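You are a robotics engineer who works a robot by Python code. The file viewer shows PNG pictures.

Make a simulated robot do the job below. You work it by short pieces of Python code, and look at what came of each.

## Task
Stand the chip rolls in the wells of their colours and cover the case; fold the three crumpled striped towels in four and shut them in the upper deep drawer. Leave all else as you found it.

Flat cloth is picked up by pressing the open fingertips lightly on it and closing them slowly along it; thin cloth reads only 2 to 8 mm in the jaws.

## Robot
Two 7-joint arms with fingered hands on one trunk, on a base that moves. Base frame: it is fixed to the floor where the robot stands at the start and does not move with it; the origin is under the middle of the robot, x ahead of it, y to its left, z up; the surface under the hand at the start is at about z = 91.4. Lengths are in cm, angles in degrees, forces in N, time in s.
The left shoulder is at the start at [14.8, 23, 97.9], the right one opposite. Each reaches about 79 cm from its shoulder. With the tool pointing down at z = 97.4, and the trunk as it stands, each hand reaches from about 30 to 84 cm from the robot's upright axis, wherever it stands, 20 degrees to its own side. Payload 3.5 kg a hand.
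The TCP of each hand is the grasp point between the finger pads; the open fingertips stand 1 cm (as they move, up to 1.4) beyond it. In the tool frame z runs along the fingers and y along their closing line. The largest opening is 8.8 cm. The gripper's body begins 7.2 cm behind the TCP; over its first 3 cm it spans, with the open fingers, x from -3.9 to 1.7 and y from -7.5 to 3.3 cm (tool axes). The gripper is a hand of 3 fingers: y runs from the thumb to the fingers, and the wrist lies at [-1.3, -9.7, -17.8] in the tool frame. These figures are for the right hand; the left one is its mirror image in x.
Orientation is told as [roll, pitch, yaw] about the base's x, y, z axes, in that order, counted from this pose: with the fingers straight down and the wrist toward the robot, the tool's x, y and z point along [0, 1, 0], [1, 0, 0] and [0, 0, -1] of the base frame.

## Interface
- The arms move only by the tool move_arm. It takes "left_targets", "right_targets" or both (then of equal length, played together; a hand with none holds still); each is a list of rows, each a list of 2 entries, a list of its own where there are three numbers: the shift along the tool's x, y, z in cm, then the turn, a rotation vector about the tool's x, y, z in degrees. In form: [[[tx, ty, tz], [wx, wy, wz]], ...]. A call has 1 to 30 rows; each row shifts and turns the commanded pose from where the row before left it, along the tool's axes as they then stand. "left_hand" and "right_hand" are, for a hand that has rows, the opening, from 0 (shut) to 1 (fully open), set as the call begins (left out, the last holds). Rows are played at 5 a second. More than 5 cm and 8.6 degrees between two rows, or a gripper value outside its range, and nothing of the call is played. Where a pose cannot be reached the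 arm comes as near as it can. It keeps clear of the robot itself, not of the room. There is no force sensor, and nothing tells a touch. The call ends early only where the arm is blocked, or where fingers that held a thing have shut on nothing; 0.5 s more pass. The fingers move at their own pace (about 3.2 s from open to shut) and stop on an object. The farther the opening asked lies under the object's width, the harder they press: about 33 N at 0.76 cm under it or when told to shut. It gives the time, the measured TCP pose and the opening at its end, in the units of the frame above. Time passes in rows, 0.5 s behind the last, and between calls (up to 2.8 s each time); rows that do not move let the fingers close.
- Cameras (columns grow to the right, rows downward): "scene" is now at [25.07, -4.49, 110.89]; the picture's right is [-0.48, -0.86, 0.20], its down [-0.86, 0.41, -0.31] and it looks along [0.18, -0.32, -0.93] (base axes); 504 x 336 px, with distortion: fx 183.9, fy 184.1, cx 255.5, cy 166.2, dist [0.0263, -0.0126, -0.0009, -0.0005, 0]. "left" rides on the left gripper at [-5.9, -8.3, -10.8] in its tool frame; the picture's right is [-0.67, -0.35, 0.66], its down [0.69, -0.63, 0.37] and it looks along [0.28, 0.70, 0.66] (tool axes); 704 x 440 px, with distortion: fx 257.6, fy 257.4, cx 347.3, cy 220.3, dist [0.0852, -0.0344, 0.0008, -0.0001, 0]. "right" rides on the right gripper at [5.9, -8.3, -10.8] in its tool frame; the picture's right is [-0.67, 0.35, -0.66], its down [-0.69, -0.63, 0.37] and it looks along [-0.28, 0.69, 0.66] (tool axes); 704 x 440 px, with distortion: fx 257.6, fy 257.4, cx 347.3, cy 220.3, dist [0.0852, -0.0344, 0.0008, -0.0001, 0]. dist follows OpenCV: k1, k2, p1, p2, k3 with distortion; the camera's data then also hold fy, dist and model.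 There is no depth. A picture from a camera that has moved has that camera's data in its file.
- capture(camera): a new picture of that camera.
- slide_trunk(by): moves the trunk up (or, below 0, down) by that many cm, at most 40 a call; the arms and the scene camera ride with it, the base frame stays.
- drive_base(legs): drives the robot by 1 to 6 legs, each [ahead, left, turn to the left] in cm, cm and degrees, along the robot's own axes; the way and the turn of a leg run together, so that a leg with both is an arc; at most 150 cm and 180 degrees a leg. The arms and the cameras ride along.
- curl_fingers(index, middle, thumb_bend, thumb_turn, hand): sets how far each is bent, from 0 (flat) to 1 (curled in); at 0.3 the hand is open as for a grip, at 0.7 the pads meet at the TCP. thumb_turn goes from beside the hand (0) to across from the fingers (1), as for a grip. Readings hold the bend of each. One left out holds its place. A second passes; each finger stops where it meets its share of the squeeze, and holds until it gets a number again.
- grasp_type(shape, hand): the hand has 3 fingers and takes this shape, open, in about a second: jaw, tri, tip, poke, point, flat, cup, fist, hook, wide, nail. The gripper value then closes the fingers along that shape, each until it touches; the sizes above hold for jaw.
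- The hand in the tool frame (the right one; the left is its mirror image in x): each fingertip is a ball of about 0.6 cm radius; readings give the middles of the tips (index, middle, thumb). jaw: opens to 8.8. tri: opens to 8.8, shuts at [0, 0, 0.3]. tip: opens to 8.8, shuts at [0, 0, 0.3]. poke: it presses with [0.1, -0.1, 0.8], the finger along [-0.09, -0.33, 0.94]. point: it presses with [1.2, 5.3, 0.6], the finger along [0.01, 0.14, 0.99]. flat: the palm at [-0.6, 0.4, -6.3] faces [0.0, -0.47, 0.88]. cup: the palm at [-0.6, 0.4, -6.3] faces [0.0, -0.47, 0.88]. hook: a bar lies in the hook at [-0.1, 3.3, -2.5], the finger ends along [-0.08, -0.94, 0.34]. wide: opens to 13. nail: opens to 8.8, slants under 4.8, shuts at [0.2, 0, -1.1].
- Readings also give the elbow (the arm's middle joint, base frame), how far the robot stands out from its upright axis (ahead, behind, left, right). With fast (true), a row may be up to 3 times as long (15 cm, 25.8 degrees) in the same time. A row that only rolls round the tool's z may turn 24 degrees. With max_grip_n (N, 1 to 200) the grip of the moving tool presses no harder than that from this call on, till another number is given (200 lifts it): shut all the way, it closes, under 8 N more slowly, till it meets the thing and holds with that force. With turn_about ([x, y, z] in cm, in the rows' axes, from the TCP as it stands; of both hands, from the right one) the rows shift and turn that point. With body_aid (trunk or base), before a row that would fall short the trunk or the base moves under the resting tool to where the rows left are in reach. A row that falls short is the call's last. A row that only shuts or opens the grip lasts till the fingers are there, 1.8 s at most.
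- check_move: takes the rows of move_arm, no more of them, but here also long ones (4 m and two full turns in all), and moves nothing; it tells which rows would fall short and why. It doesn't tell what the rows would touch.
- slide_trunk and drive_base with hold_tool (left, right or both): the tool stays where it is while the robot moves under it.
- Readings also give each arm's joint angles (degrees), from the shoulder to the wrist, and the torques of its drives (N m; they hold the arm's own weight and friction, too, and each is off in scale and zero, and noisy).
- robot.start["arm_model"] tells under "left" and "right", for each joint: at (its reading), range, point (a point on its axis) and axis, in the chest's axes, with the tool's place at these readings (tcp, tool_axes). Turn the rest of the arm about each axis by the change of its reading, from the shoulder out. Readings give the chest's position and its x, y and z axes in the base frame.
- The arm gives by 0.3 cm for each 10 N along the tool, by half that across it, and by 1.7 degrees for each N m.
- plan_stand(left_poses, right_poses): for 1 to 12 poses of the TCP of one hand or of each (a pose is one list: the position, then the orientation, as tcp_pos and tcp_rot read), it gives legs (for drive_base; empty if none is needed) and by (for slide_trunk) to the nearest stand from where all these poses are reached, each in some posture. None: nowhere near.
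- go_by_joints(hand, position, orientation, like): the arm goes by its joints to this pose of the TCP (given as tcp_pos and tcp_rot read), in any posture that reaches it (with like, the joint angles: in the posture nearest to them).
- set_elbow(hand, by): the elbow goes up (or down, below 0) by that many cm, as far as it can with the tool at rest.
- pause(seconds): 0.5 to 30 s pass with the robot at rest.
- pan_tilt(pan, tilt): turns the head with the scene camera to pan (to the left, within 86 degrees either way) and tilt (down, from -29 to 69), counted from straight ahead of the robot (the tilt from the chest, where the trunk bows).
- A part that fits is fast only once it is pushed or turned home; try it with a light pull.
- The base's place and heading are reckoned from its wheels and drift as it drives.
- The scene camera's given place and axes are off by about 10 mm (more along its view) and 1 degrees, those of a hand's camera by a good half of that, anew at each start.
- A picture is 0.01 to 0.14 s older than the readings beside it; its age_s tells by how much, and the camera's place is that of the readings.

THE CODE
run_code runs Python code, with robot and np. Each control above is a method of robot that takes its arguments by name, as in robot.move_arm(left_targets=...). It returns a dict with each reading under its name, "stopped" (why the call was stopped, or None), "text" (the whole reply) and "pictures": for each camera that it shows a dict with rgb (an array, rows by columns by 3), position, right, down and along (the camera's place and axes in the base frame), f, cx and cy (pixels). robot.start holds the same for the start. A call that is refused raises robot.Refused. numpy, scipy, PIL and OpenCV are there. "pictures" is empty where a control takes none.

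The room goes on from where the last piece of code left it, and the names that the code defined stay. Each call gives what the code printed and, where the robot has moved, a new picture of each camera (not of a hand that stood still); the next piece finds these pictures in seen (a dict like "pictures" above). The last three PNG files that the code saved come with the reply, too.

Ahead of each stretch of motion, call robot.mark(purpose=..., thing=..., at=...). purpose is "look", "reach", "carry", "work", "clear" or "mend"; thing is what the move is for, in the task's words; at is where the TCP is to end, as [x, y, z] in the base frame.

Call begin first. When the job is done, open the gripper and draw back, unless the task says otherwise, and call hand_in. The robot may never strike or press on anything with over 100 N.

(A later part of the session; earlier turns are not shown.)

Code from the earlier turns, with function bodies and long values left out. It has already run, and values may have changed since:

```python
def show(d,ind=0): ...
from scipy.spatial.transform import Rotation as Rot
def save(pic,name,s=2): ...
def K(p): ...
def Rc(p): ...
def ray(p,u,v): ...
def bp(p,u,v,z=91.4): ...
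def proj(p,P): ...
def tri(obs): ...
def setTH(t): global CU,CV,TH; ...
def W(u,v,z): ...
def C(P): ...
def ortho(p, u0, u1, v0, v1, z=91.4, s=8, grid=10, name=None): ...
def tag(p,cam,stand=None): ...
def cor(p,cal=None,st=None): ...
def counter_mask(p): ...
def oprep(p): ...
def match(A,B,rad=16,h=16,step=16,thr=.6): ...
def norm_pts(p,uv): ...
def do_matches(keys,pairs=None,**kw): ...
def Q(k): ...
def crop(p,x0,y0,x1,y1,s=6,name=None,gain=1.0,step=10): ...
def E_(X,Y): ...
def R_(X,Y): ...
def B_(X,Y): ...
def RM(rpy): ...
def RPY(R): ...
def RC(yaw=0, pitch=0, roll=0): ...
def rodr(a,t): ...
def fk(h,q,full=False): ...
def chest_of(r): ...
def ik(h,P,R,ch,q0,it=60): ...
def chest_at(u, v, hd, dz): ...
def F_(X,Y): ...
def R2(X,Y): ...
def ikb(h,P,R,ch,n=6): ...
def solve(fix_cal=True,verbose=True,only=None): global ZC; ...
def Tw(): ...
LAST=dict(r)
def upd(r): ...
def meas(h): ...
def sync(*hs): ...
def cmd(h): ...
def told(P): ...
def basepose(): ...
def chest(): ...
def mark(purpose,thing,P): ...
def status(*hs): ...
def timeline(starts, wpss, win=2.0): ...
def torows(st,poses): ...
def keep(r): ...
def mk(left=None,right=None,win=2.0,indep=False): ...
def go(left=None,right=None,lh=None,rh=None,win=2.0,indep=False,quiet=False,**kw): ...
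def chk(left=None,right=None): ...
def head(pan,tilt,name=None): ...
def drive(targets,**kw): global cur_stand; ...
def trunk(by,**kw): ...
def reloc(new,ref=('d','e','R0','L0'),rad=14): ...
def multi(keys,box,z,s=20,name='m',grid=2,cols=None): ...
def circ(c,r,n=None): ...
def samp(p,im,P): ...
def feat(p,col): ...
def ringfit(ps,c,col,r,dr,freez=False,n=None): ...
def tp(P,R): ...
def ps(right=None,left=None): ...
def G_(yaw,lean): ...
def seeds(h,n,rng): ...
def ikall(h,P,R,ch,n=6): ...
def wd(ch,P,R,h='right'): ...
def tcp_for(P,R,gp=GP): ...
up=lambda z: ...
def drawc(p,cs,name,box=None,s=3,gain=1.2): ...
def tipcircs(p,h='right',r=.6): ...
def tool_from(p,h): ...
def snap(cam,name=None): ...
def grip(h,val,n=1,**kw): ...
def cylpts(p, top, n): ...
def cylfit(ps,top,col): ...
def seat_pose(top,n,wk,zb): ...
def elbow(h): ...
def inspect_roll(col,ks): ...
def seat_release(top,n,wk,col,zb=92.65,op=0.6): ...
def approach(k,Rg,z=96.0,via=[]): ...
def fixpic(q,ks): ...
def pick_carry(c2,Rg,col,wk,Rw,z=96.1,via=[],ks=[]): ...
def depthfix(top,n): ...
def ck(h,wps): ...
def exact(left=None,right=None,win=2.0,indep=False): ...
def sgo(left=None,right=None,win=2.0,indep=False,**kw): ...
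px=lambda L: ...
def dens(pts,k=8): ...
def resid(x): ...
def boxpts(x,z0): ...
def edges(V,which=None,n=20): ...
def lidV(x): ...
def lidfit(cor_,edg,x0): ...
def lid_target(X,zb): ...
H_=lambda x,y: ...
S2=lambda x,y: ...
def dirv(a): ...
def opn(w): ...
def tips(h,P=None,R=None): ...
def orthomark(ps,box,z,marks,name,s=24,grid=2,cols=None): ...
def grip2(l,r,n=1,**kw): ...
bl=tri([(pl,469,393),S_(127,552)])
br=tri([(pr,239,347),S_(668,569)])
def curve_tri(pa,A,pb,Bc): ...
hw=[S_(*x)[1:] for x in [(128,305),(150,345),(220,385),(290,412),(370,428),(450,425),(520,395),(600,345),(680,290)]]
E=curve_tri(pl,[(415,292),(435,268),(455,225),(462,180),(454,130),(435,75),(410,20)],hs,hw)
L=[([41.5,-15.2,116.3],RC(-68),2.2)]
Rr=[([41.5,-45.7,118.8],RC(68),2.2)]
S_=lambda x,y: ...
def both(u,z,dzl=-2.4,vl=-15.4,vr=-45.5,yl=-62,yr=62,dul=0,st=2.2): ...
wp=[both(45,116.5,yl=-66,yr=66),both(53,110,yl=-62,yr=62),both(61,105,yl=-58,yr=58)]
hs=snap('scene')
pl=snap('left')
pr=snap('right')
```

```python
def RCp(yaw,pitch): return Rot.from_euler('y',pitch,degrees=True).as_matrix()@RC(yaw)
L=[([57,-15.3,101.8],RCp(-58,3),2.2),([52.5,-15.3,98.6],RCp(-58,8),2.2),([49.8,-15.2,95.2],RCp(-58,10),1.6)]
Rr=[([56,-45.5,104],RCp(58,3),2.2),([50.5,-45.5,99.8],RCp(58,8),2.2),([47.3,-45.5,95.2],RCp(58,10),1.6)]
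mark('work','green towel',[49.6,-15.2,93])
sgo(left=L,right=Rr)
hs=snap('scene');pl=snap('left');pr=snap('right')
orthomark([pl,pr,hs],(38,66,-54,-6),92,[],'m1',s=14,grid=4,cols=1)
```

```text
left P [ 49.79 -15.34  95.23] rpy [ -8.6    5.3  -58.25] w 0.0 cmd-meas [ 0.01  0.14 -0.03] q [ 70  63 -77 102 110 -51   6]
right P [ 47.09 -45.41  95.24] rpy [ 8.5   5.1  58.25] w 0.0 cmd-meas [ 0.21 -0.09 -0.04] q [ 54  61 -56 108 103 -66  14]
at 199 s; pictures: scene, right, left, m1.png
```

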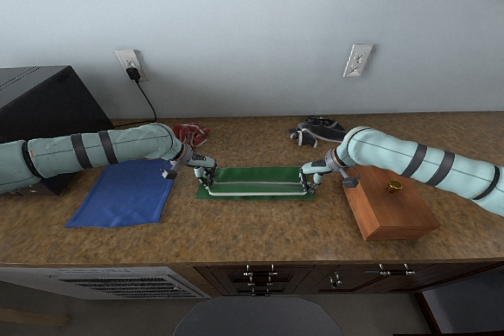

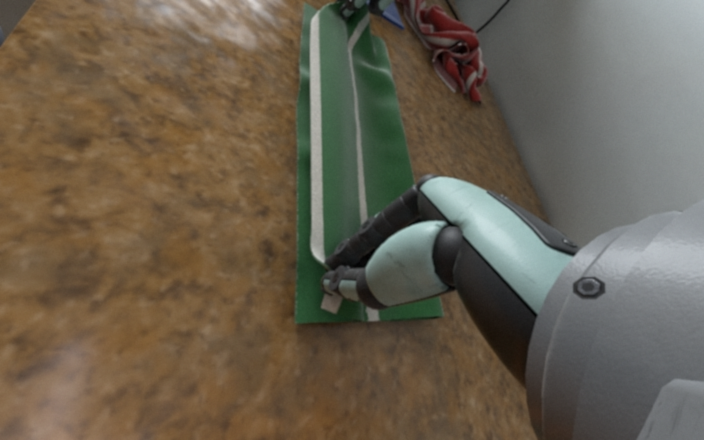

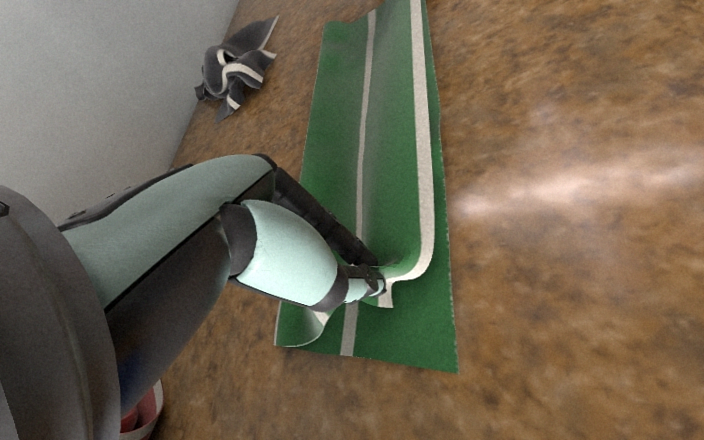

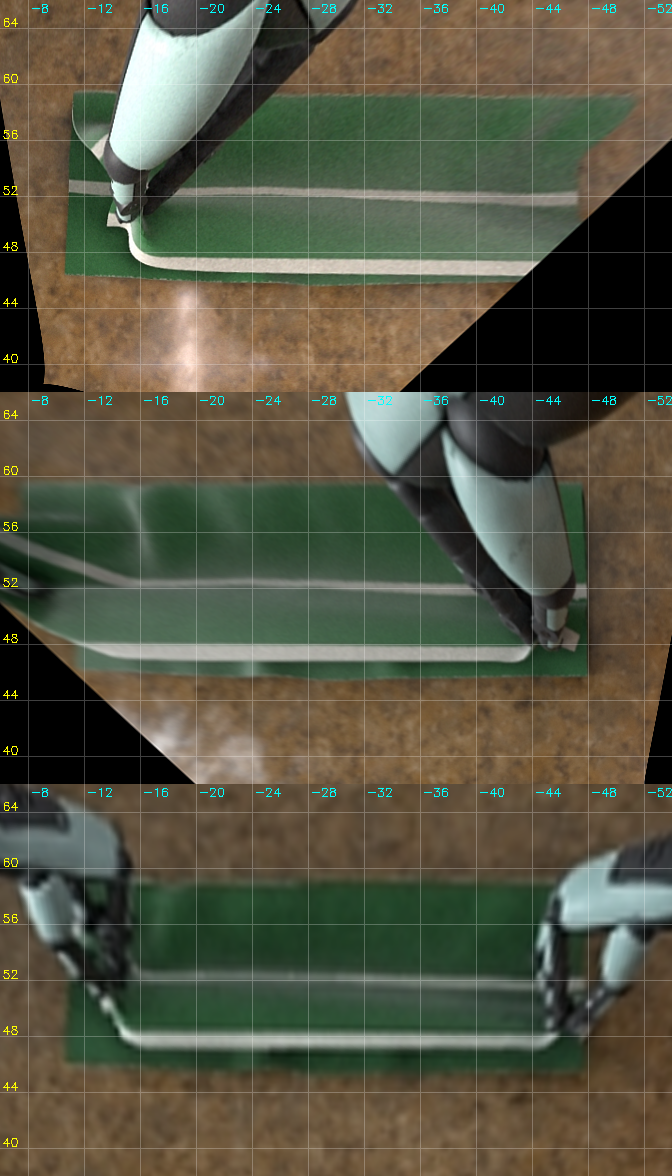

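```python
L=[([49.0,-14.3,94.7],RCp(-58,5),1.2),([49.7,-15.2,93.0],RC(-55),1.0)]
Rr=[([46.8,-44.9,94.5],RCp(58,5),1.2),([46.8,-45.4,93.0],RC(58),1.0)]
sgo(left=L,right=Rr,win=1.5)
pl=snap('left');pr=snap('right');crop(pl,280,200,520,400,s=4,name='c1',gain=1.4)
mark('clear','green towel',[49.7,-15.2,100])
grip2(opn(4.0),opn(3.5))
go(left=[([49.7,-15.2,100],None,2.5)],right=[([46.8,-45.4,100],None,2.5)])
hs=snap('scene');pl=snap('left');pr=snap('right')
orthomark([pl,pr,hs],(38,66,-54,-6),92,[],'m1',s=14,grid=4,cols=1)
```

```text
left P [ 49.65 -15.27  93.07] rpy [ -0.2   -0.2  -55.25] w 0.0 cmd-meas [ 0.05  0.07 -0.07] q [ 66  65 -79 109  84 -41  18]
right P [ 46.57 -45.27  93.01] rpy [ 0.3  -0.1  57.85] w 0.0 cmd-meas [ 0.23 -0.13 -0.01] q [ 47  62 -55 114  85 -57  15]
left w 3.95 [[-0.05, 2.59, 0.29], [0.65, -0.27, -3.97], [-0.03, -2.66, 0.38]]
right w 3.51 [[0.54, 2.25, 0.29], [-0.93, 2.4, 0.3], [0.02, -2.5, 0.14]]
left P [ 49.71 -15.27 100.02] rpy [ -0.1   -0.2  -55.25] w 3.97 cmd-meas [-0.01  0.07 -0.02] q [ 74  70 -77 114  94 -47  19]
right P [ 46.58 -45.34 100.05] rpy [ 0.3  -0.1  57.85] w 3.52 cmd-meas [ 0.22 -0.06 -0.05] q [ 54  67 -53 119  95 -63  20]
at 206 s; pictures: scene, right, left, c1.png, m1.png
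```

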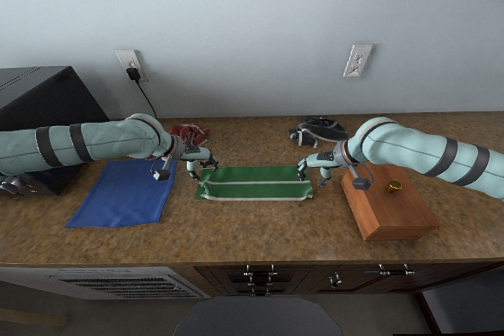

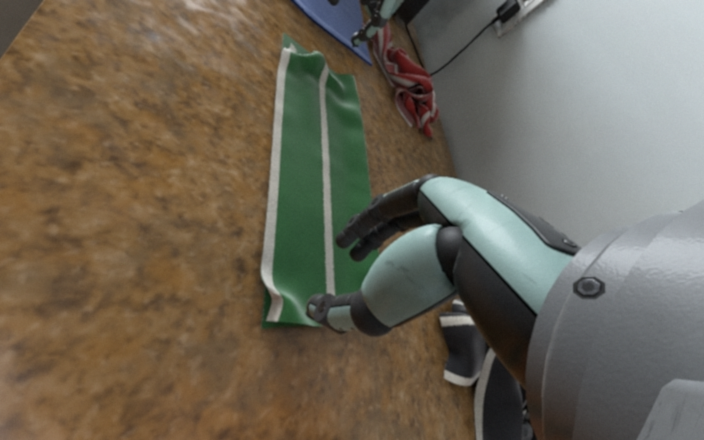

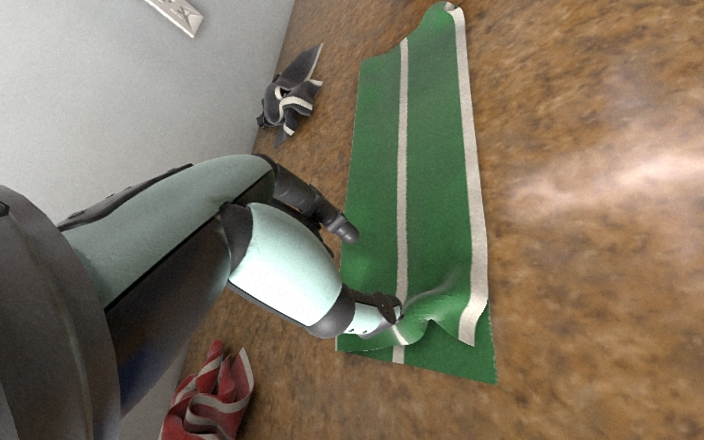

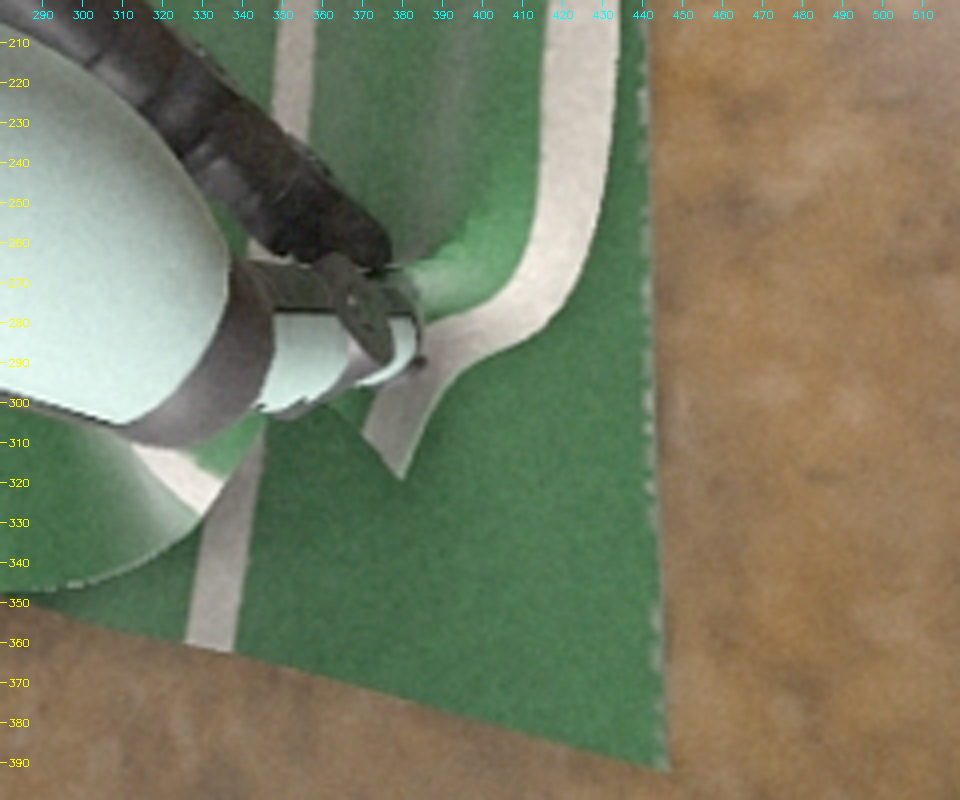

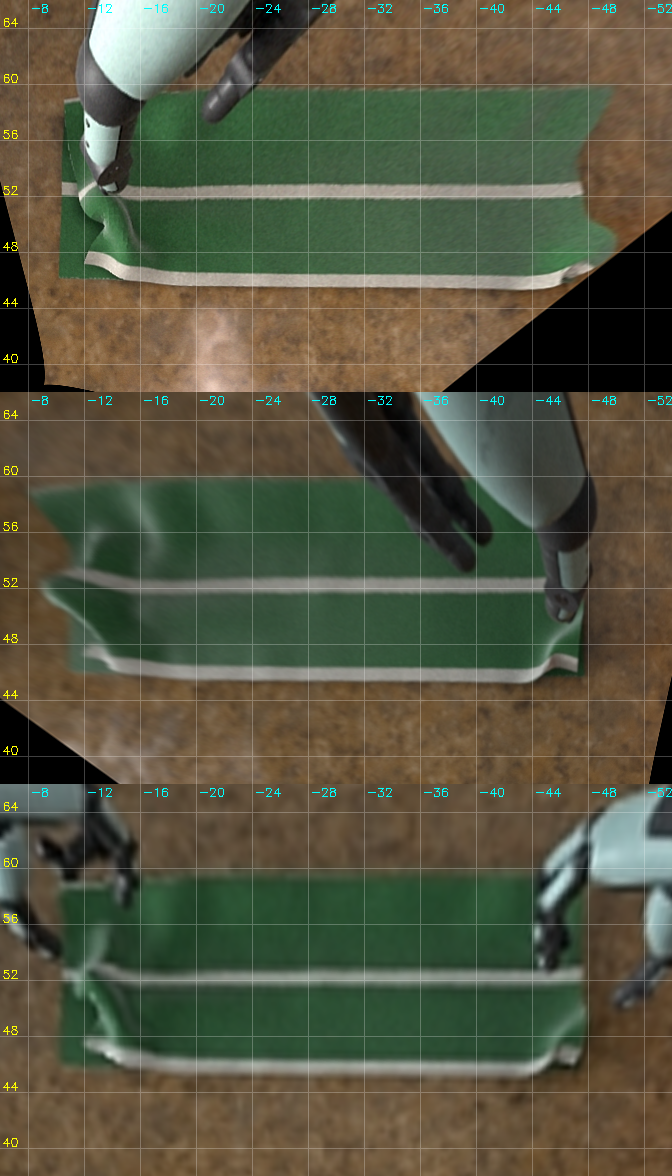

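```python
PL=np.array([48.2,-13.6,92.3]);PR=np.array([56.8,-13.7,92.35]);RL=RC(-90);RRr=RC(90)
mark('reach','green towel, left end',PL)
upd(robot.grasp_type(shape='tip',hand='right'));sync()
L=[(PL+up(6),RL),(PL+up(4),RL,2)];Rr=[(PR+up(7)+[0,-6,0],RRr),(PR+up(4),RRr,2)]
print(exact(left=L+[(PL,RL)],right=Rr+[(PR,RRr)]))
print(exact(left=L+[(PL,RL),([48.2,-29,103.5],RL),([48.2,-44.5,94],RL)],right=Rr+[(PR,RRr),([56.8,-29,103.5],RRr),([56.8,-44.5,94],RRr)]))
```

```text
right hand would fall short: row 12 (row 12: the arm is stretched; short by 1.8 cm and 0.0 degrees; the last pose is in reach with the trunk moved by -15.0 cm; with body_aid the robot looks for a place from which the rows are in reach)
False
True
at 207 s; pictures: scene, right
```

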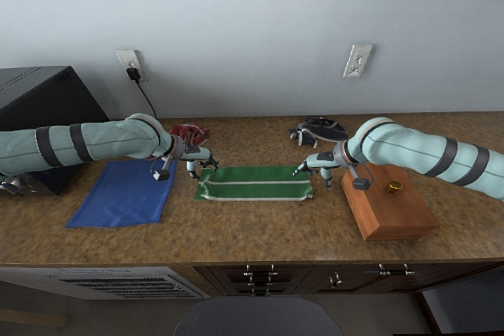

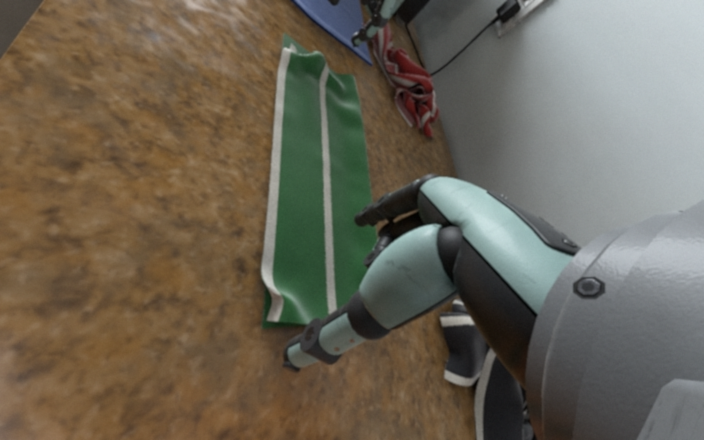

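```python
for y in [80,74,68]:
    RRr=RC(y);Rr=[(PR+up(7)+[0,-6,0],RRr),(PR+up(4),RRr,2)]
    if exact(left=L+[(PL,RL)],right=Rr+[(PR,RRr)]):break
print(y)
go(left=L,right=Rr,lh=opn(3.7),rh=opn(3.5))
hs=snap('scene');pl=snap('left');pr=snap('right');print(LAST['left_fingertips'],LAST['right_fingertips'])
orthomark([pl,pr],(42,64,-26,-4),91.9,np.r_[tips('left',PL,RL)[[0,2]],tips('right',PR,RRr)[[0,2]]],'m1',s=28)
```

```text
80
left P [ 48.2  -13.64  96.3 ] rpy [ -0.1   -0.1  -89.55] w 3.58 cmd-meas [-0.    0.04  0.  ] q [ 65  65 -69 101 128 -62 -36]
right P [ 56.85 -13.52  96.2 ] rpy [ 0.    0.5  80.05] w 3.6 cmd-meas [-0.05 -0.18  0.15] q [ 81  -1 -57  37 104 -67 -19]
[[-0.02, 2.42, 0.28], [0.65, -0.27, -3.97], [0.01, -2.54, 0.29]] [[-0.07, 2.31, 0.27], [-0.85, -0.26, -3.9], [-0.02, -2.39, 0.21]]
at 211 s; pictures: scene, right, left, m1.png
```

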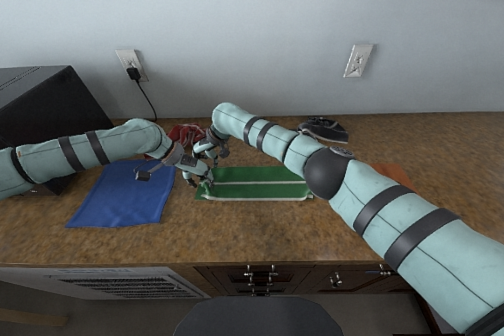

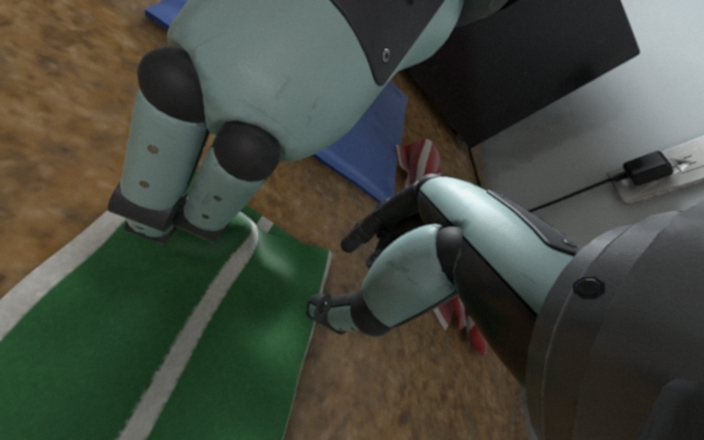

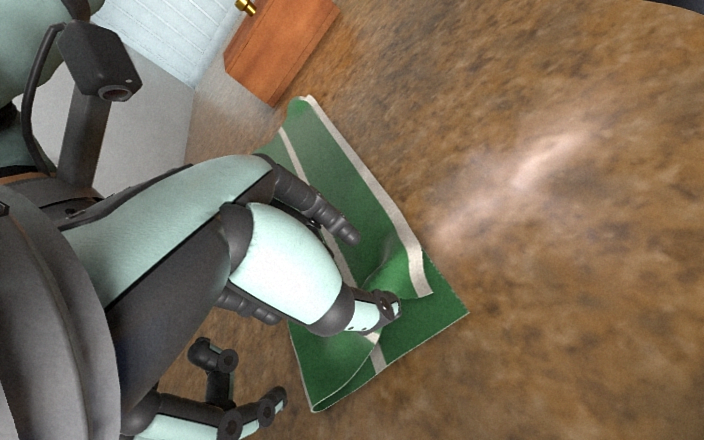

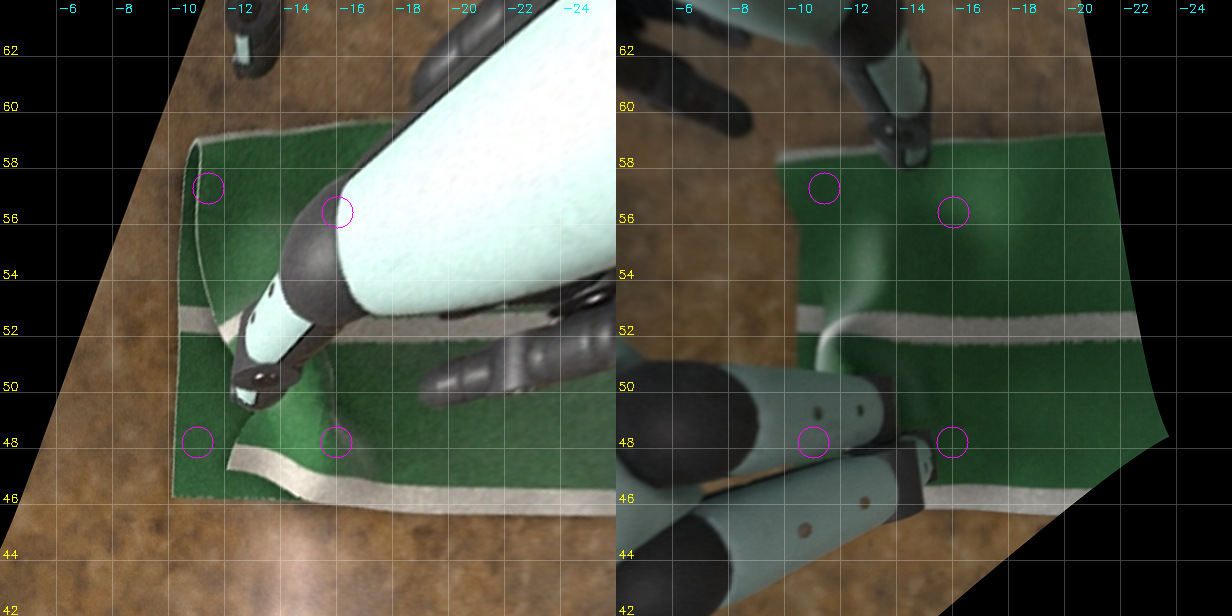

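```python
PL=PL+[0,-.2,0];PL[2]=92.3;PR[2]=92.45
go(left=[(PL,RL,1.3)],right=[(PR,RRr,1.3)],win=1.5)
mark('work','green towel, second fold',PL+up(5))
grip2(0,0,max_grip_n=7)
pl=snap('left');crop(pl,260,200,520,440,s=4,name='c1',gain=1.4)
go(left=[(PL+[0,-1.2,5],RL,1.5)],right=[(PR+[0,-1.2,5],RRr,1.5)],max_grip_n=10);print(LAST['left_fingertips'],LAST['right_fingertips'])
pl=snap('left');pr=snap('right');crop(pl,260,200,520,440,s=4,name='c2',gain=1.4);crop(pr,150,160,410,400,s=4,name='c3',gain=1.4)
```

```text
left P [ 48.19 -13.85  92.51] rpy [  0.    -0.3  -89.55] w 3.63 cmd-meas [ 0.01  0.05 -0.21] q [ 62  62 -72  97 125 -58 -40]
right P [ 56.83 -13.49  92.55] rpy [-0.1  -0.1  80.05] w 3.51 cmd-meas [-0.03 -0.21 -0.1 ] q [ 81  -5 -60  28 108 -62 -28]
left w 0.0 [[-0.02, 0.66, 0.37], [0.76, -0.29, -4.54], [0.07, -0.57, 0.42]]
right w 0.0 [[0.06, 0.73, 0.45], [-0.7, -0.33, -4.41], [-0.17, -0.63, 0.28]]
left P [ 48.27 -15.06  97.27] rpy [ -0.1   -0.1  -89.55] w 0.0 cmd-meas [-0.07  0.06  0.03] q [ 67  64 -71 101 127 -61 -33]
right P [ 56.81 -14.79  97.35] rpy [ 0.    0.3  80.05] w 0.0 cmd-meas [-0.01 -0.11  0.1 ] q [ 85   5 -69  44 114 -62 -17]
[[-0.02, 0.66, 0.37], [0.75, -0.26, -4.91], [0.15, -0.49, 0.42]] [[0.3, 0.71, 0.32], [-0.66, -0.18, -4.98], [0.0, -0.53, 0.33]]
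at 218 s; pictures: scene, right, left, c1.png, c2.png, c3.png
```

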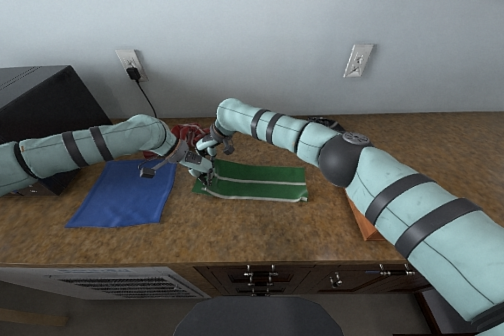

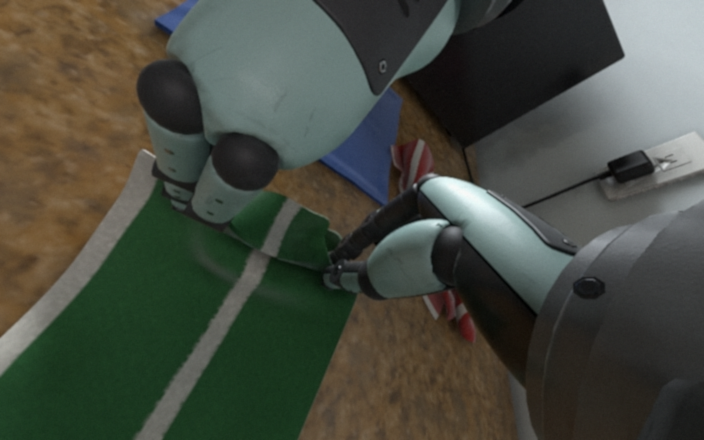

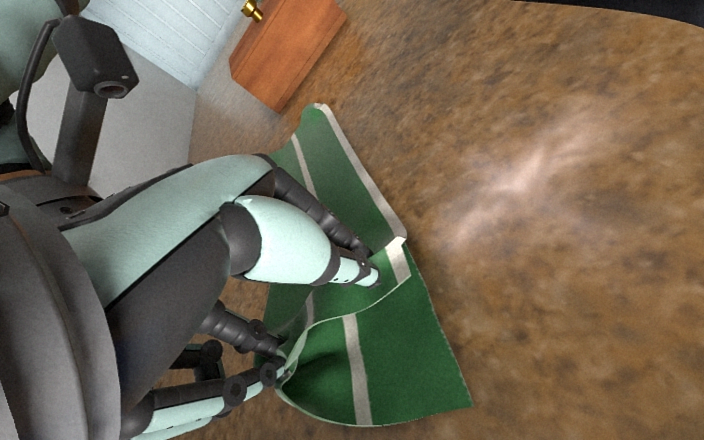

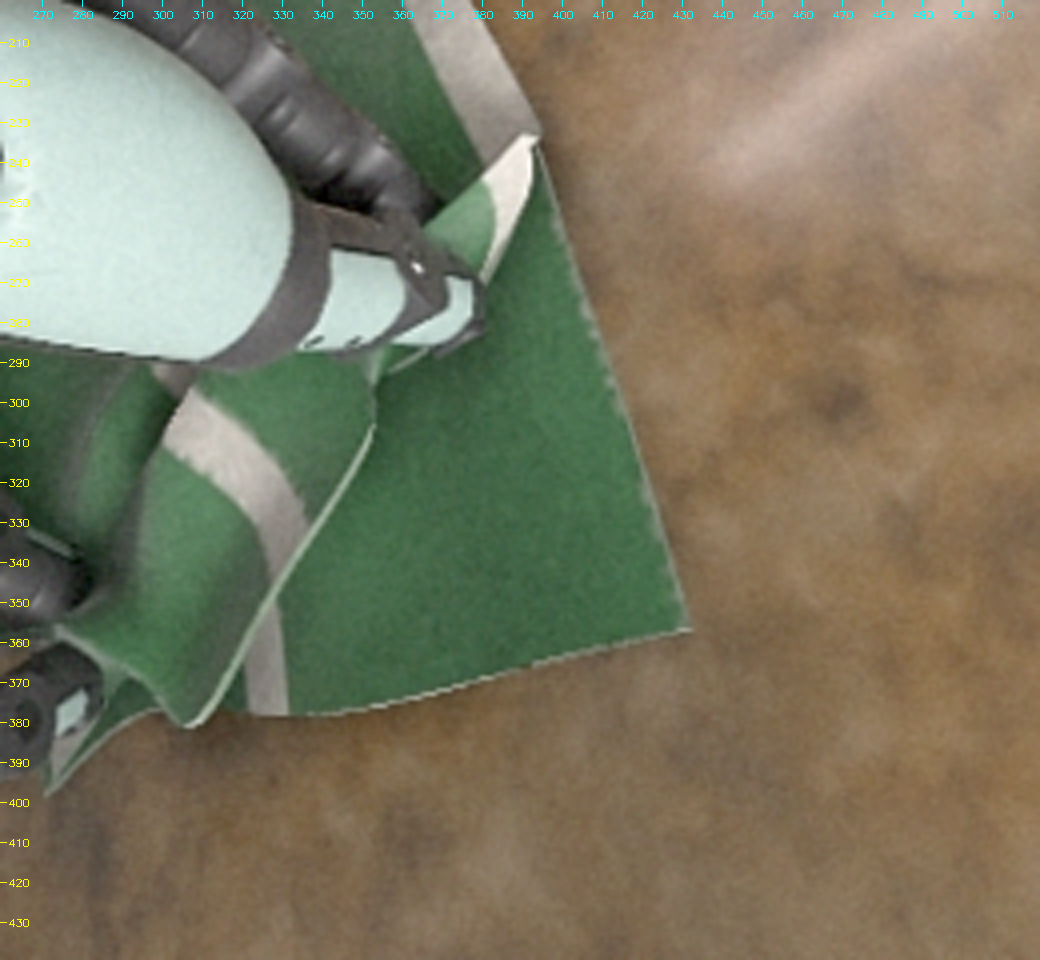

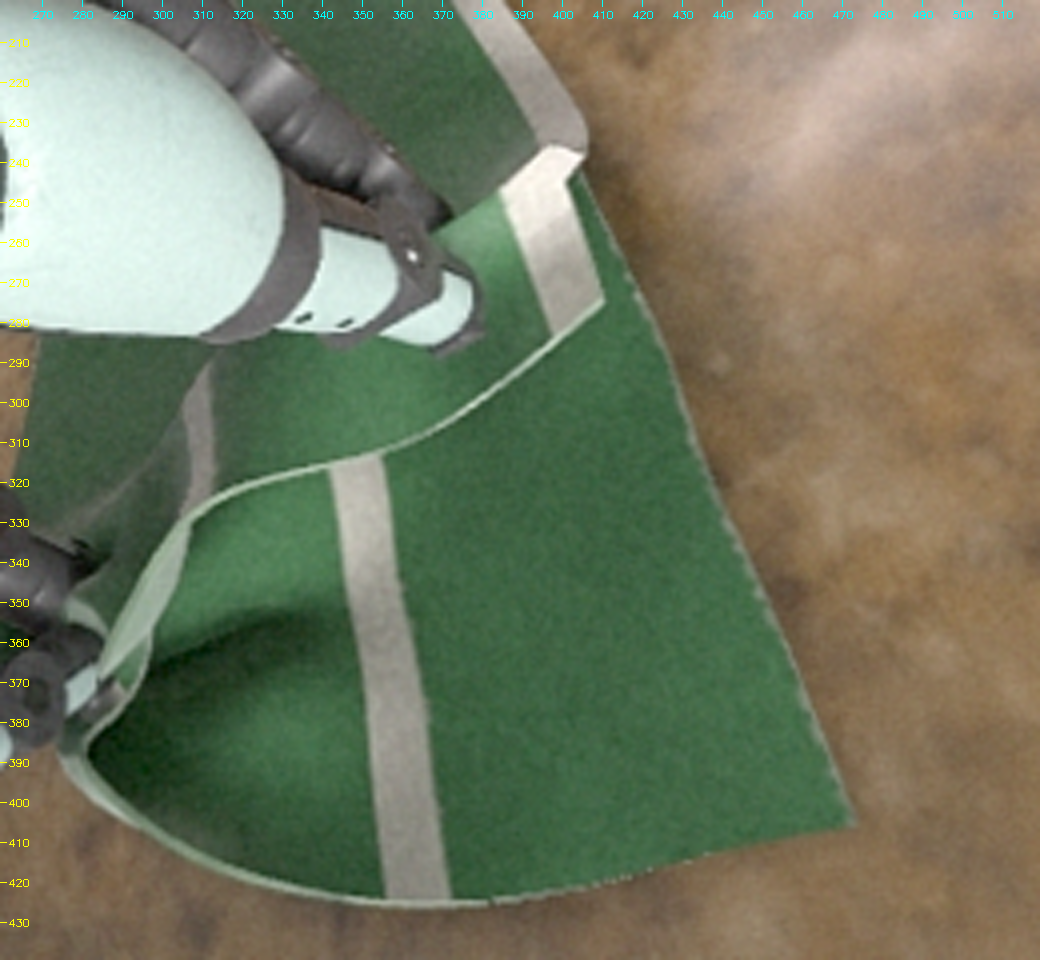

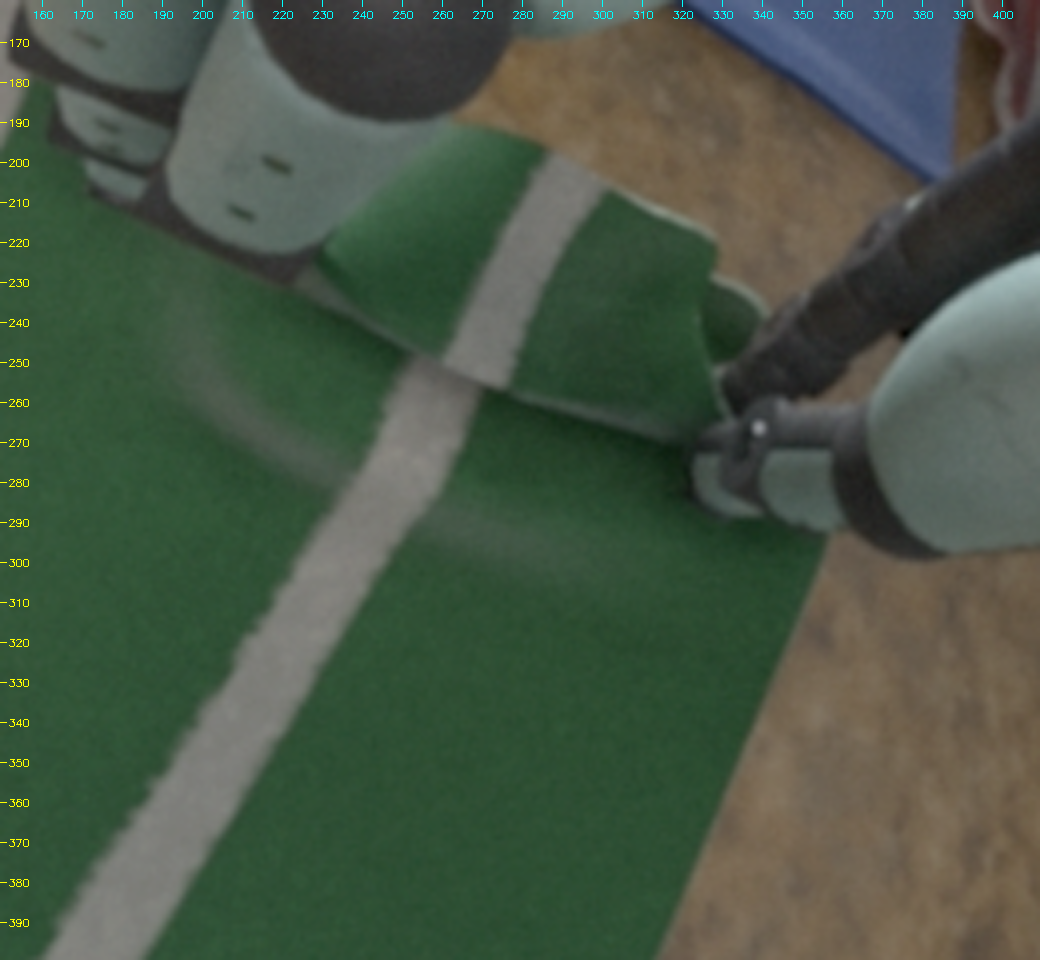

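```python
hs=snap('scene')
orthomark([pl,hs],(40,64,-52,-4),91.75,[],'m1',s=20,grid=4,cols=1)
print('bottom corner',bp(pl,260+856/4-.5,200+824/4-.5,91.65))
P,R=meas('left');print('top corner',bp(pl,260+604/4-.5,200+302/4-.5,95.8),bp(pl,260+604/4-.5,200+302/4-.5,95.0))
```

```text
bottom corner [49.26 -8.47 91.65]
top corner [ 47.   -13.72  95.8 ] [ 47.23 -14.14  95.  ]
at 218 s; pictures: m1.png
```

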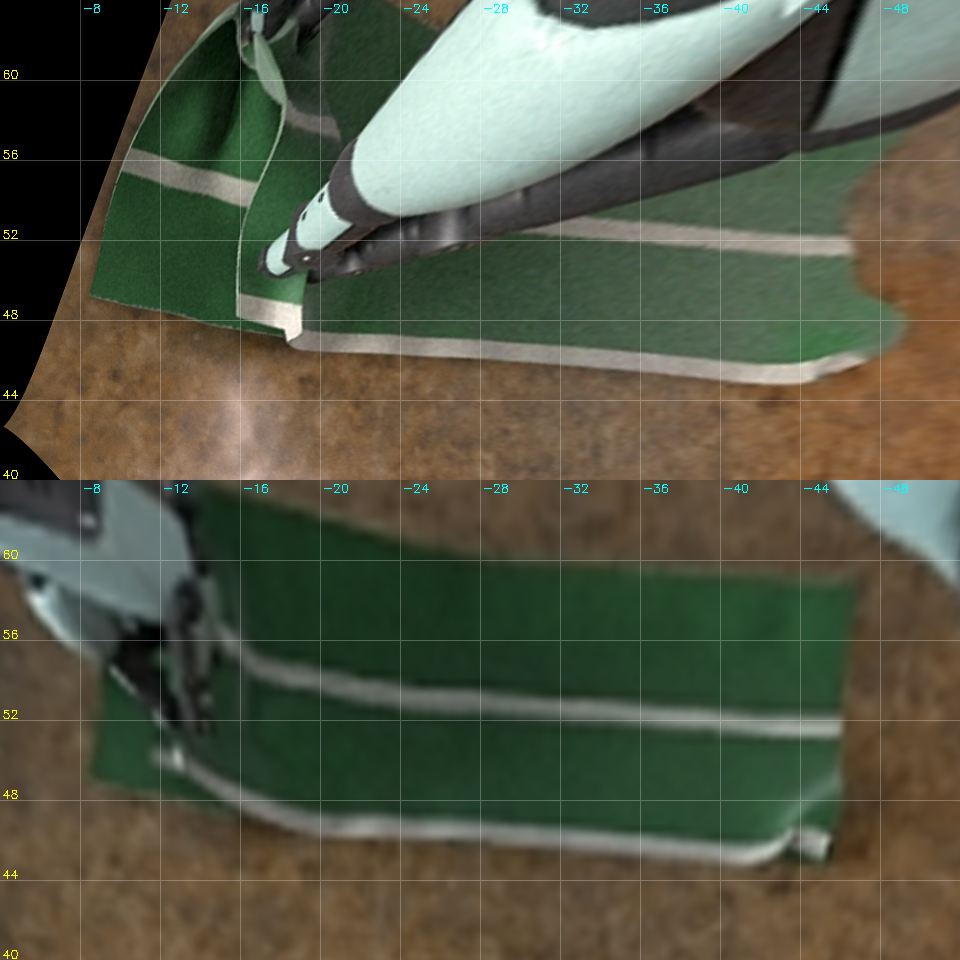

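```python
mark('mend','green towel, left end',[50.6,-11.6,95])
trunk(-5,hold_tool='both')
L=[([49.8,-12.6,96],RL,1.2),([50.6,-11.7,94.6],RL,1.0)];Rr=[([59.3,-13.6,95.3],RRr,1.2),([60.6,-12.7,93.6],RRr,1.0)]
sgo(left=L,right=Rr,win=1.5)
pl=snap('left');crop(pl,260,200,520,440,s=4,name='c1',gain=1.4)
mark('clear','green towel',[50.6,-11.7,101])
grip2(opn(3.0),opn(3.0))
go(left=[([50.6,-11.7,99],None,2.5)],right=[([60.6,-12.7,99],None,2.5)],quiet=True)
hs=snap('scene');pl=snap('left');orthomark([pl,hs],(40,66,-52,-4),91.75,[],'m1',s=20,grid=4,cols=1)
```

```text
trunk [-25.4, 20.0] [  4.04 -29.9  117.79]
right hand would fall short: row 6 (row 6: the arm is stretched; short by 0.4 cm and 0.0 degrees; the last pose is in reach with the trunk moved by -15.0 cm; with body_aid the robot looks for a place from which the rows are in reach)
Traceback (most recent call last):
  File "code81", line 5, in <module>
    sgo(left=L,right=Rr,win=1.5)
    ~~~^^^^^^^^^^^^^^^^^^^^^^^^^
  File "code48", line 9, in sgo
    if not exact(left,right,win,indep): raise RuntimeError('dry run fell short; nothing played')
                                        ^^^^^^^^^^^^^^^^^^^^^^^^^^^^^^^^^^^^^^^^^^^^^^^^^^^^^^^^
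RuntimeError: dry run fell short; nothing played
at 219 s; pictures: scene
```

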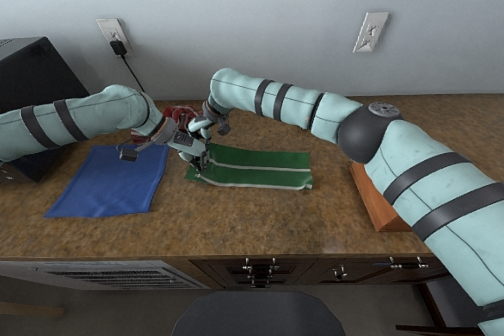

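```python
RRr=RC(73)
L=[([49.8,-12.6,96],RL,1.2),([50.6,-11.7,94.6],RL,1.0)];Rr=[([59.3,-13.6,95.3],RRr,1.2),([60.4,-12.8,93.7],RRr,1.0)]
sgo(left=L,right=Rr,win=1.5)
pl=snap('left');crop(pl,260,200,520,440,s=4,name='c1',gain=1.4)
mark('clear','green towel',[50.6,-11.7,99])
grip2(opn(3.0),opn(3.0))
go(left=[([50.6,-11.7,99],None,2.5)],right=[([60.4,-12.8,99],None,2.5)],quiet=True)
hs=snap('scene');pl=snap('left');orthomark([pl,hs],(40,66,-52,-4),91.75,[],'m1',s=20,grid=4,cols=1)
```

```text
left P [ 50.59 -11.72  94.57] rpy [ -0.2   -0.1  -90.05] w 0.0 cmd-meas [0.01 0.02 0.03] q [ 70  69 -68  99 135 -67 -37]
right P [ 60.5  -12.78  93.64] rpy [-0.1   0.1  73.35] w 0.0 cmd-meas [-0.1  -0.02  0.06] q [ 92  -2 -68  28 115 -62 -17]
left w 2.93 [[-0.04, 2.12, 0.29], [0.63, -0.32, -4.05], [0.02, -2.22, 0.34]]
right w 3.07 [[-0.01, 2.08, 0.38], [-0.71, -0.3, -4.02], [0.02, -2.22, 0.26]]
at 224 s; pictures: scene, right, left, c1.png, m1.png
```

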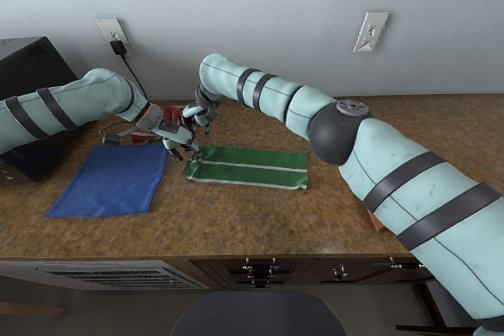

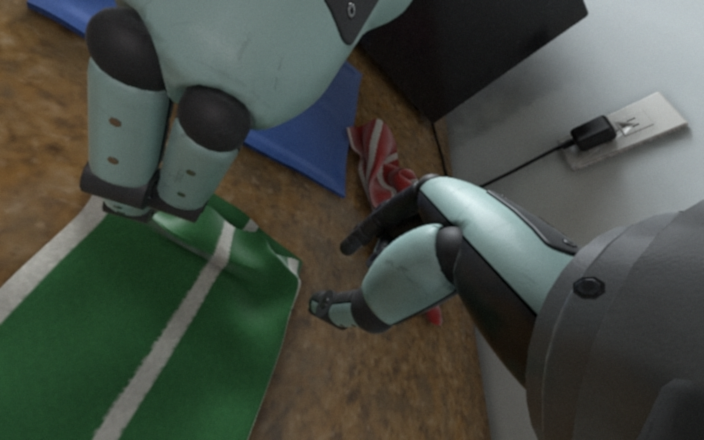

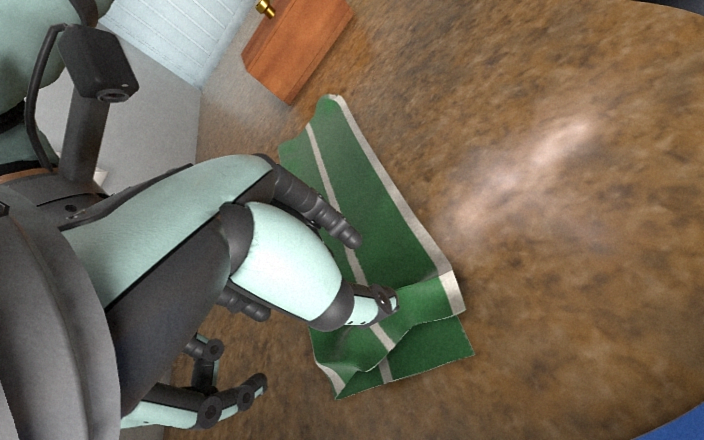

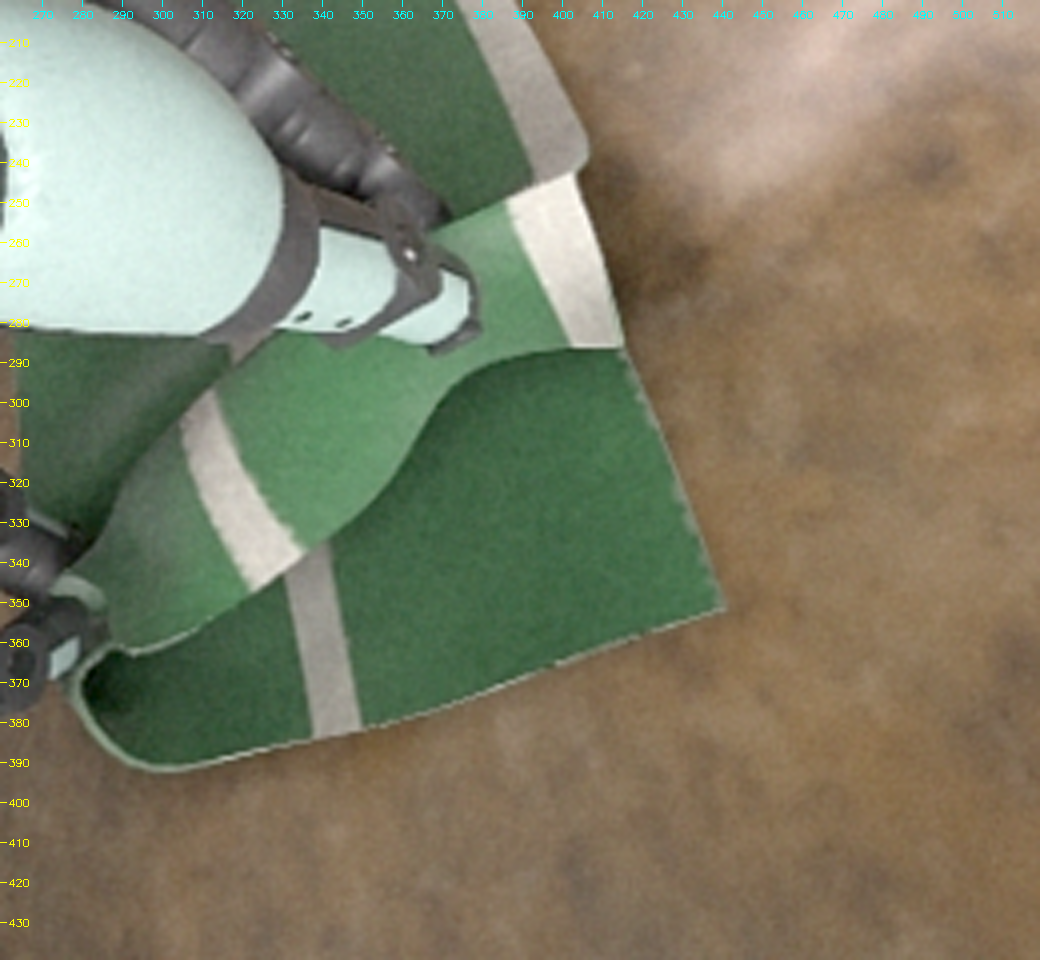

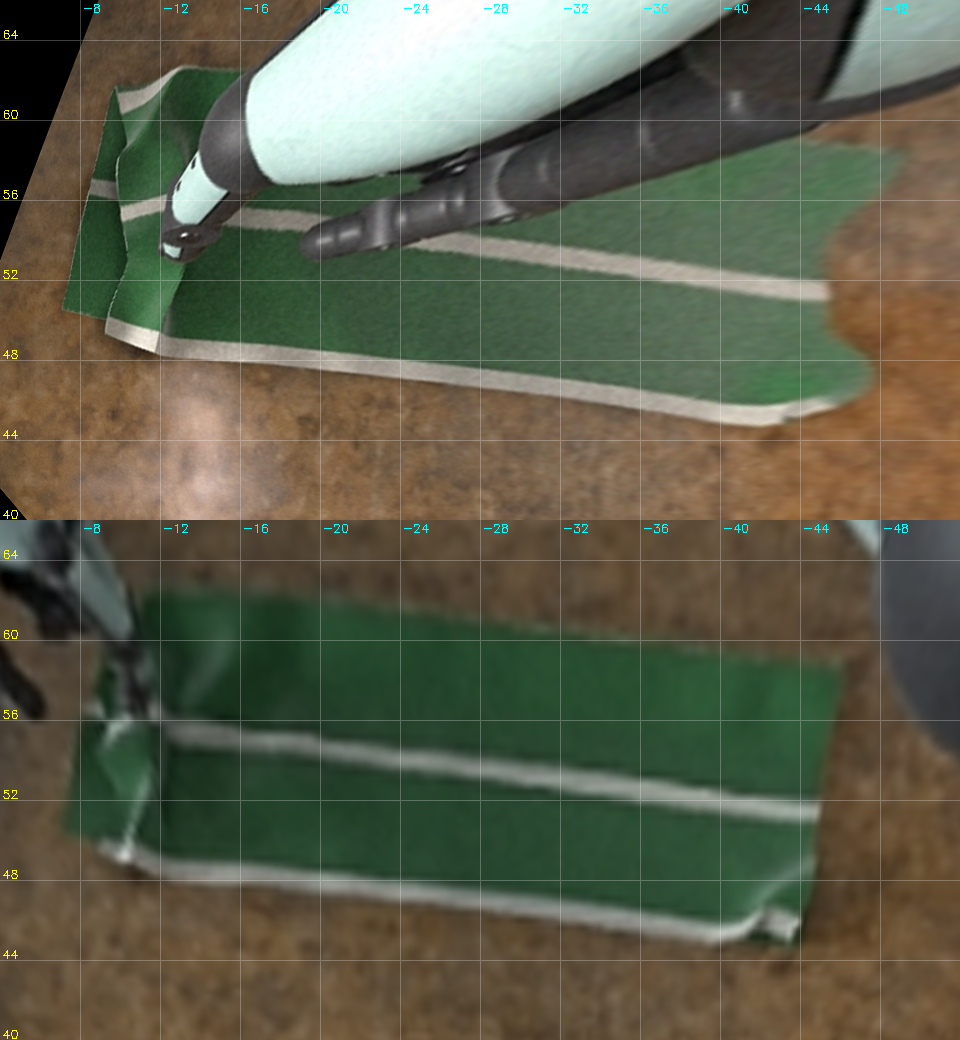

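```python
def Rz_(a): return Rot.from_euler('z',a,degrees=True).as_matrix()
def Rtilt(yaw,t): return RC(yaw)@Rot.from_euler('x',t,degrees=True).as_matrix()
print(Rtilt(60,12)@[0,2.1,.3],Rtilt(60,12)@[0,-2.1,.3])
ZT=92.05-0.2   # commanded height of a pressing tip's middle
IDX=np.array([0,2.1,.33])
pR0=np.array([52.45,-39.85,ZT]);pL0=np.array([56.6,-10.9,ZT+.3]);pL1=np.array([56.8,-9.5,ZT+.3])
dist=np.linalg.norm((pL1-pR0)[:2]);a0=np.degrees(np.arctan2(*(pL1-pR0)[[1,0]]));print(dist,a0)
def swing(yR0,yR1,n=7):
    L=[];Rr=[]
    for s in np.linspace(0,1,n+1)[1:]:
        a=a0*(1-s);pl_=pL1+(np.array([30.6+dist-.15,-10.8,pL1[2]])-pL1)*s;pr_=pl_-dirv(a)*(dist-.15*min(1,3*s));pr_[2]=ZT
        R=Rtilt(yR0+(yR1-yR0)*s,12);L.append((pl_,RC(-8+a-a0),2.5));Rr.append((pr_-R@IDX,R,2.5))
    return L,Rr
for y0,y1 in [(60,60),(70,80),(50,90)]:
    R=Rtilt(y0,12);L,Rr=swing(y0,y1)
    print(y0,y1,exact(left=[(pL0+up(5),RC(0)),(pL0,RC(0)),(pL1,RC(-8))]+L,right=[(pR0-R@IDX+up(5),R),(pR0-R@IDX,R),(pR0-R@IDX,R)]+Rr))
```

```text
[ 1.    1.72 -0.73] [-1.06 -1.83  0.14]
30.66015329381117 81.84346970513843
60 60 True
70 80 True
50 90 True
at 224 s; pictures: scene
```

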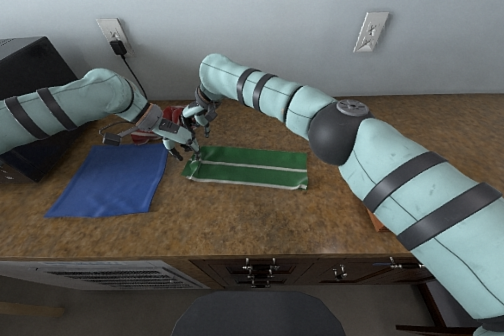

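```python
R=Rtilt(60,12);mark('work','green towel, smooth the end',pL0)
sgo(left=[(pL0+up(5)+[-2,0,0],RC(-30)),(pL0+up(3),RC(0),2)],right=[(pR0-R@IDX+up(5),R),(pR0-R@IDX+up(1.5),R,2)],lh=opn(6.0))
pl=snap('left');print(LAST['left_fingertips'])
orthomark([pl],(46,66,-20,-2),92.0,tips('left',pL0,RC(0))[[0,2]],'m1',s=36)
```

```text
left P [ 56.68 -10.97  95.12] rpy [ 0.3   0.2  -0.15] w 6.29 cmd-meas [-0.08  0.07  0.03] q [ 82  66 -81 113  72 -76  98]
right P [ 51.55 -41.6   94.09] rpy [ 0.1  12.3  60.25] w 3.07 cmd-meas [-0.09  0.04  0.02] q [ 86  58 -83 104 105 -61  20]
[[-0.04, 3.62, 0.31], [0.63, -0.32, -4.05], [0.02, -3.72, 0.28]]
at 228 s; pictures: scene, right, left, m1.png
```

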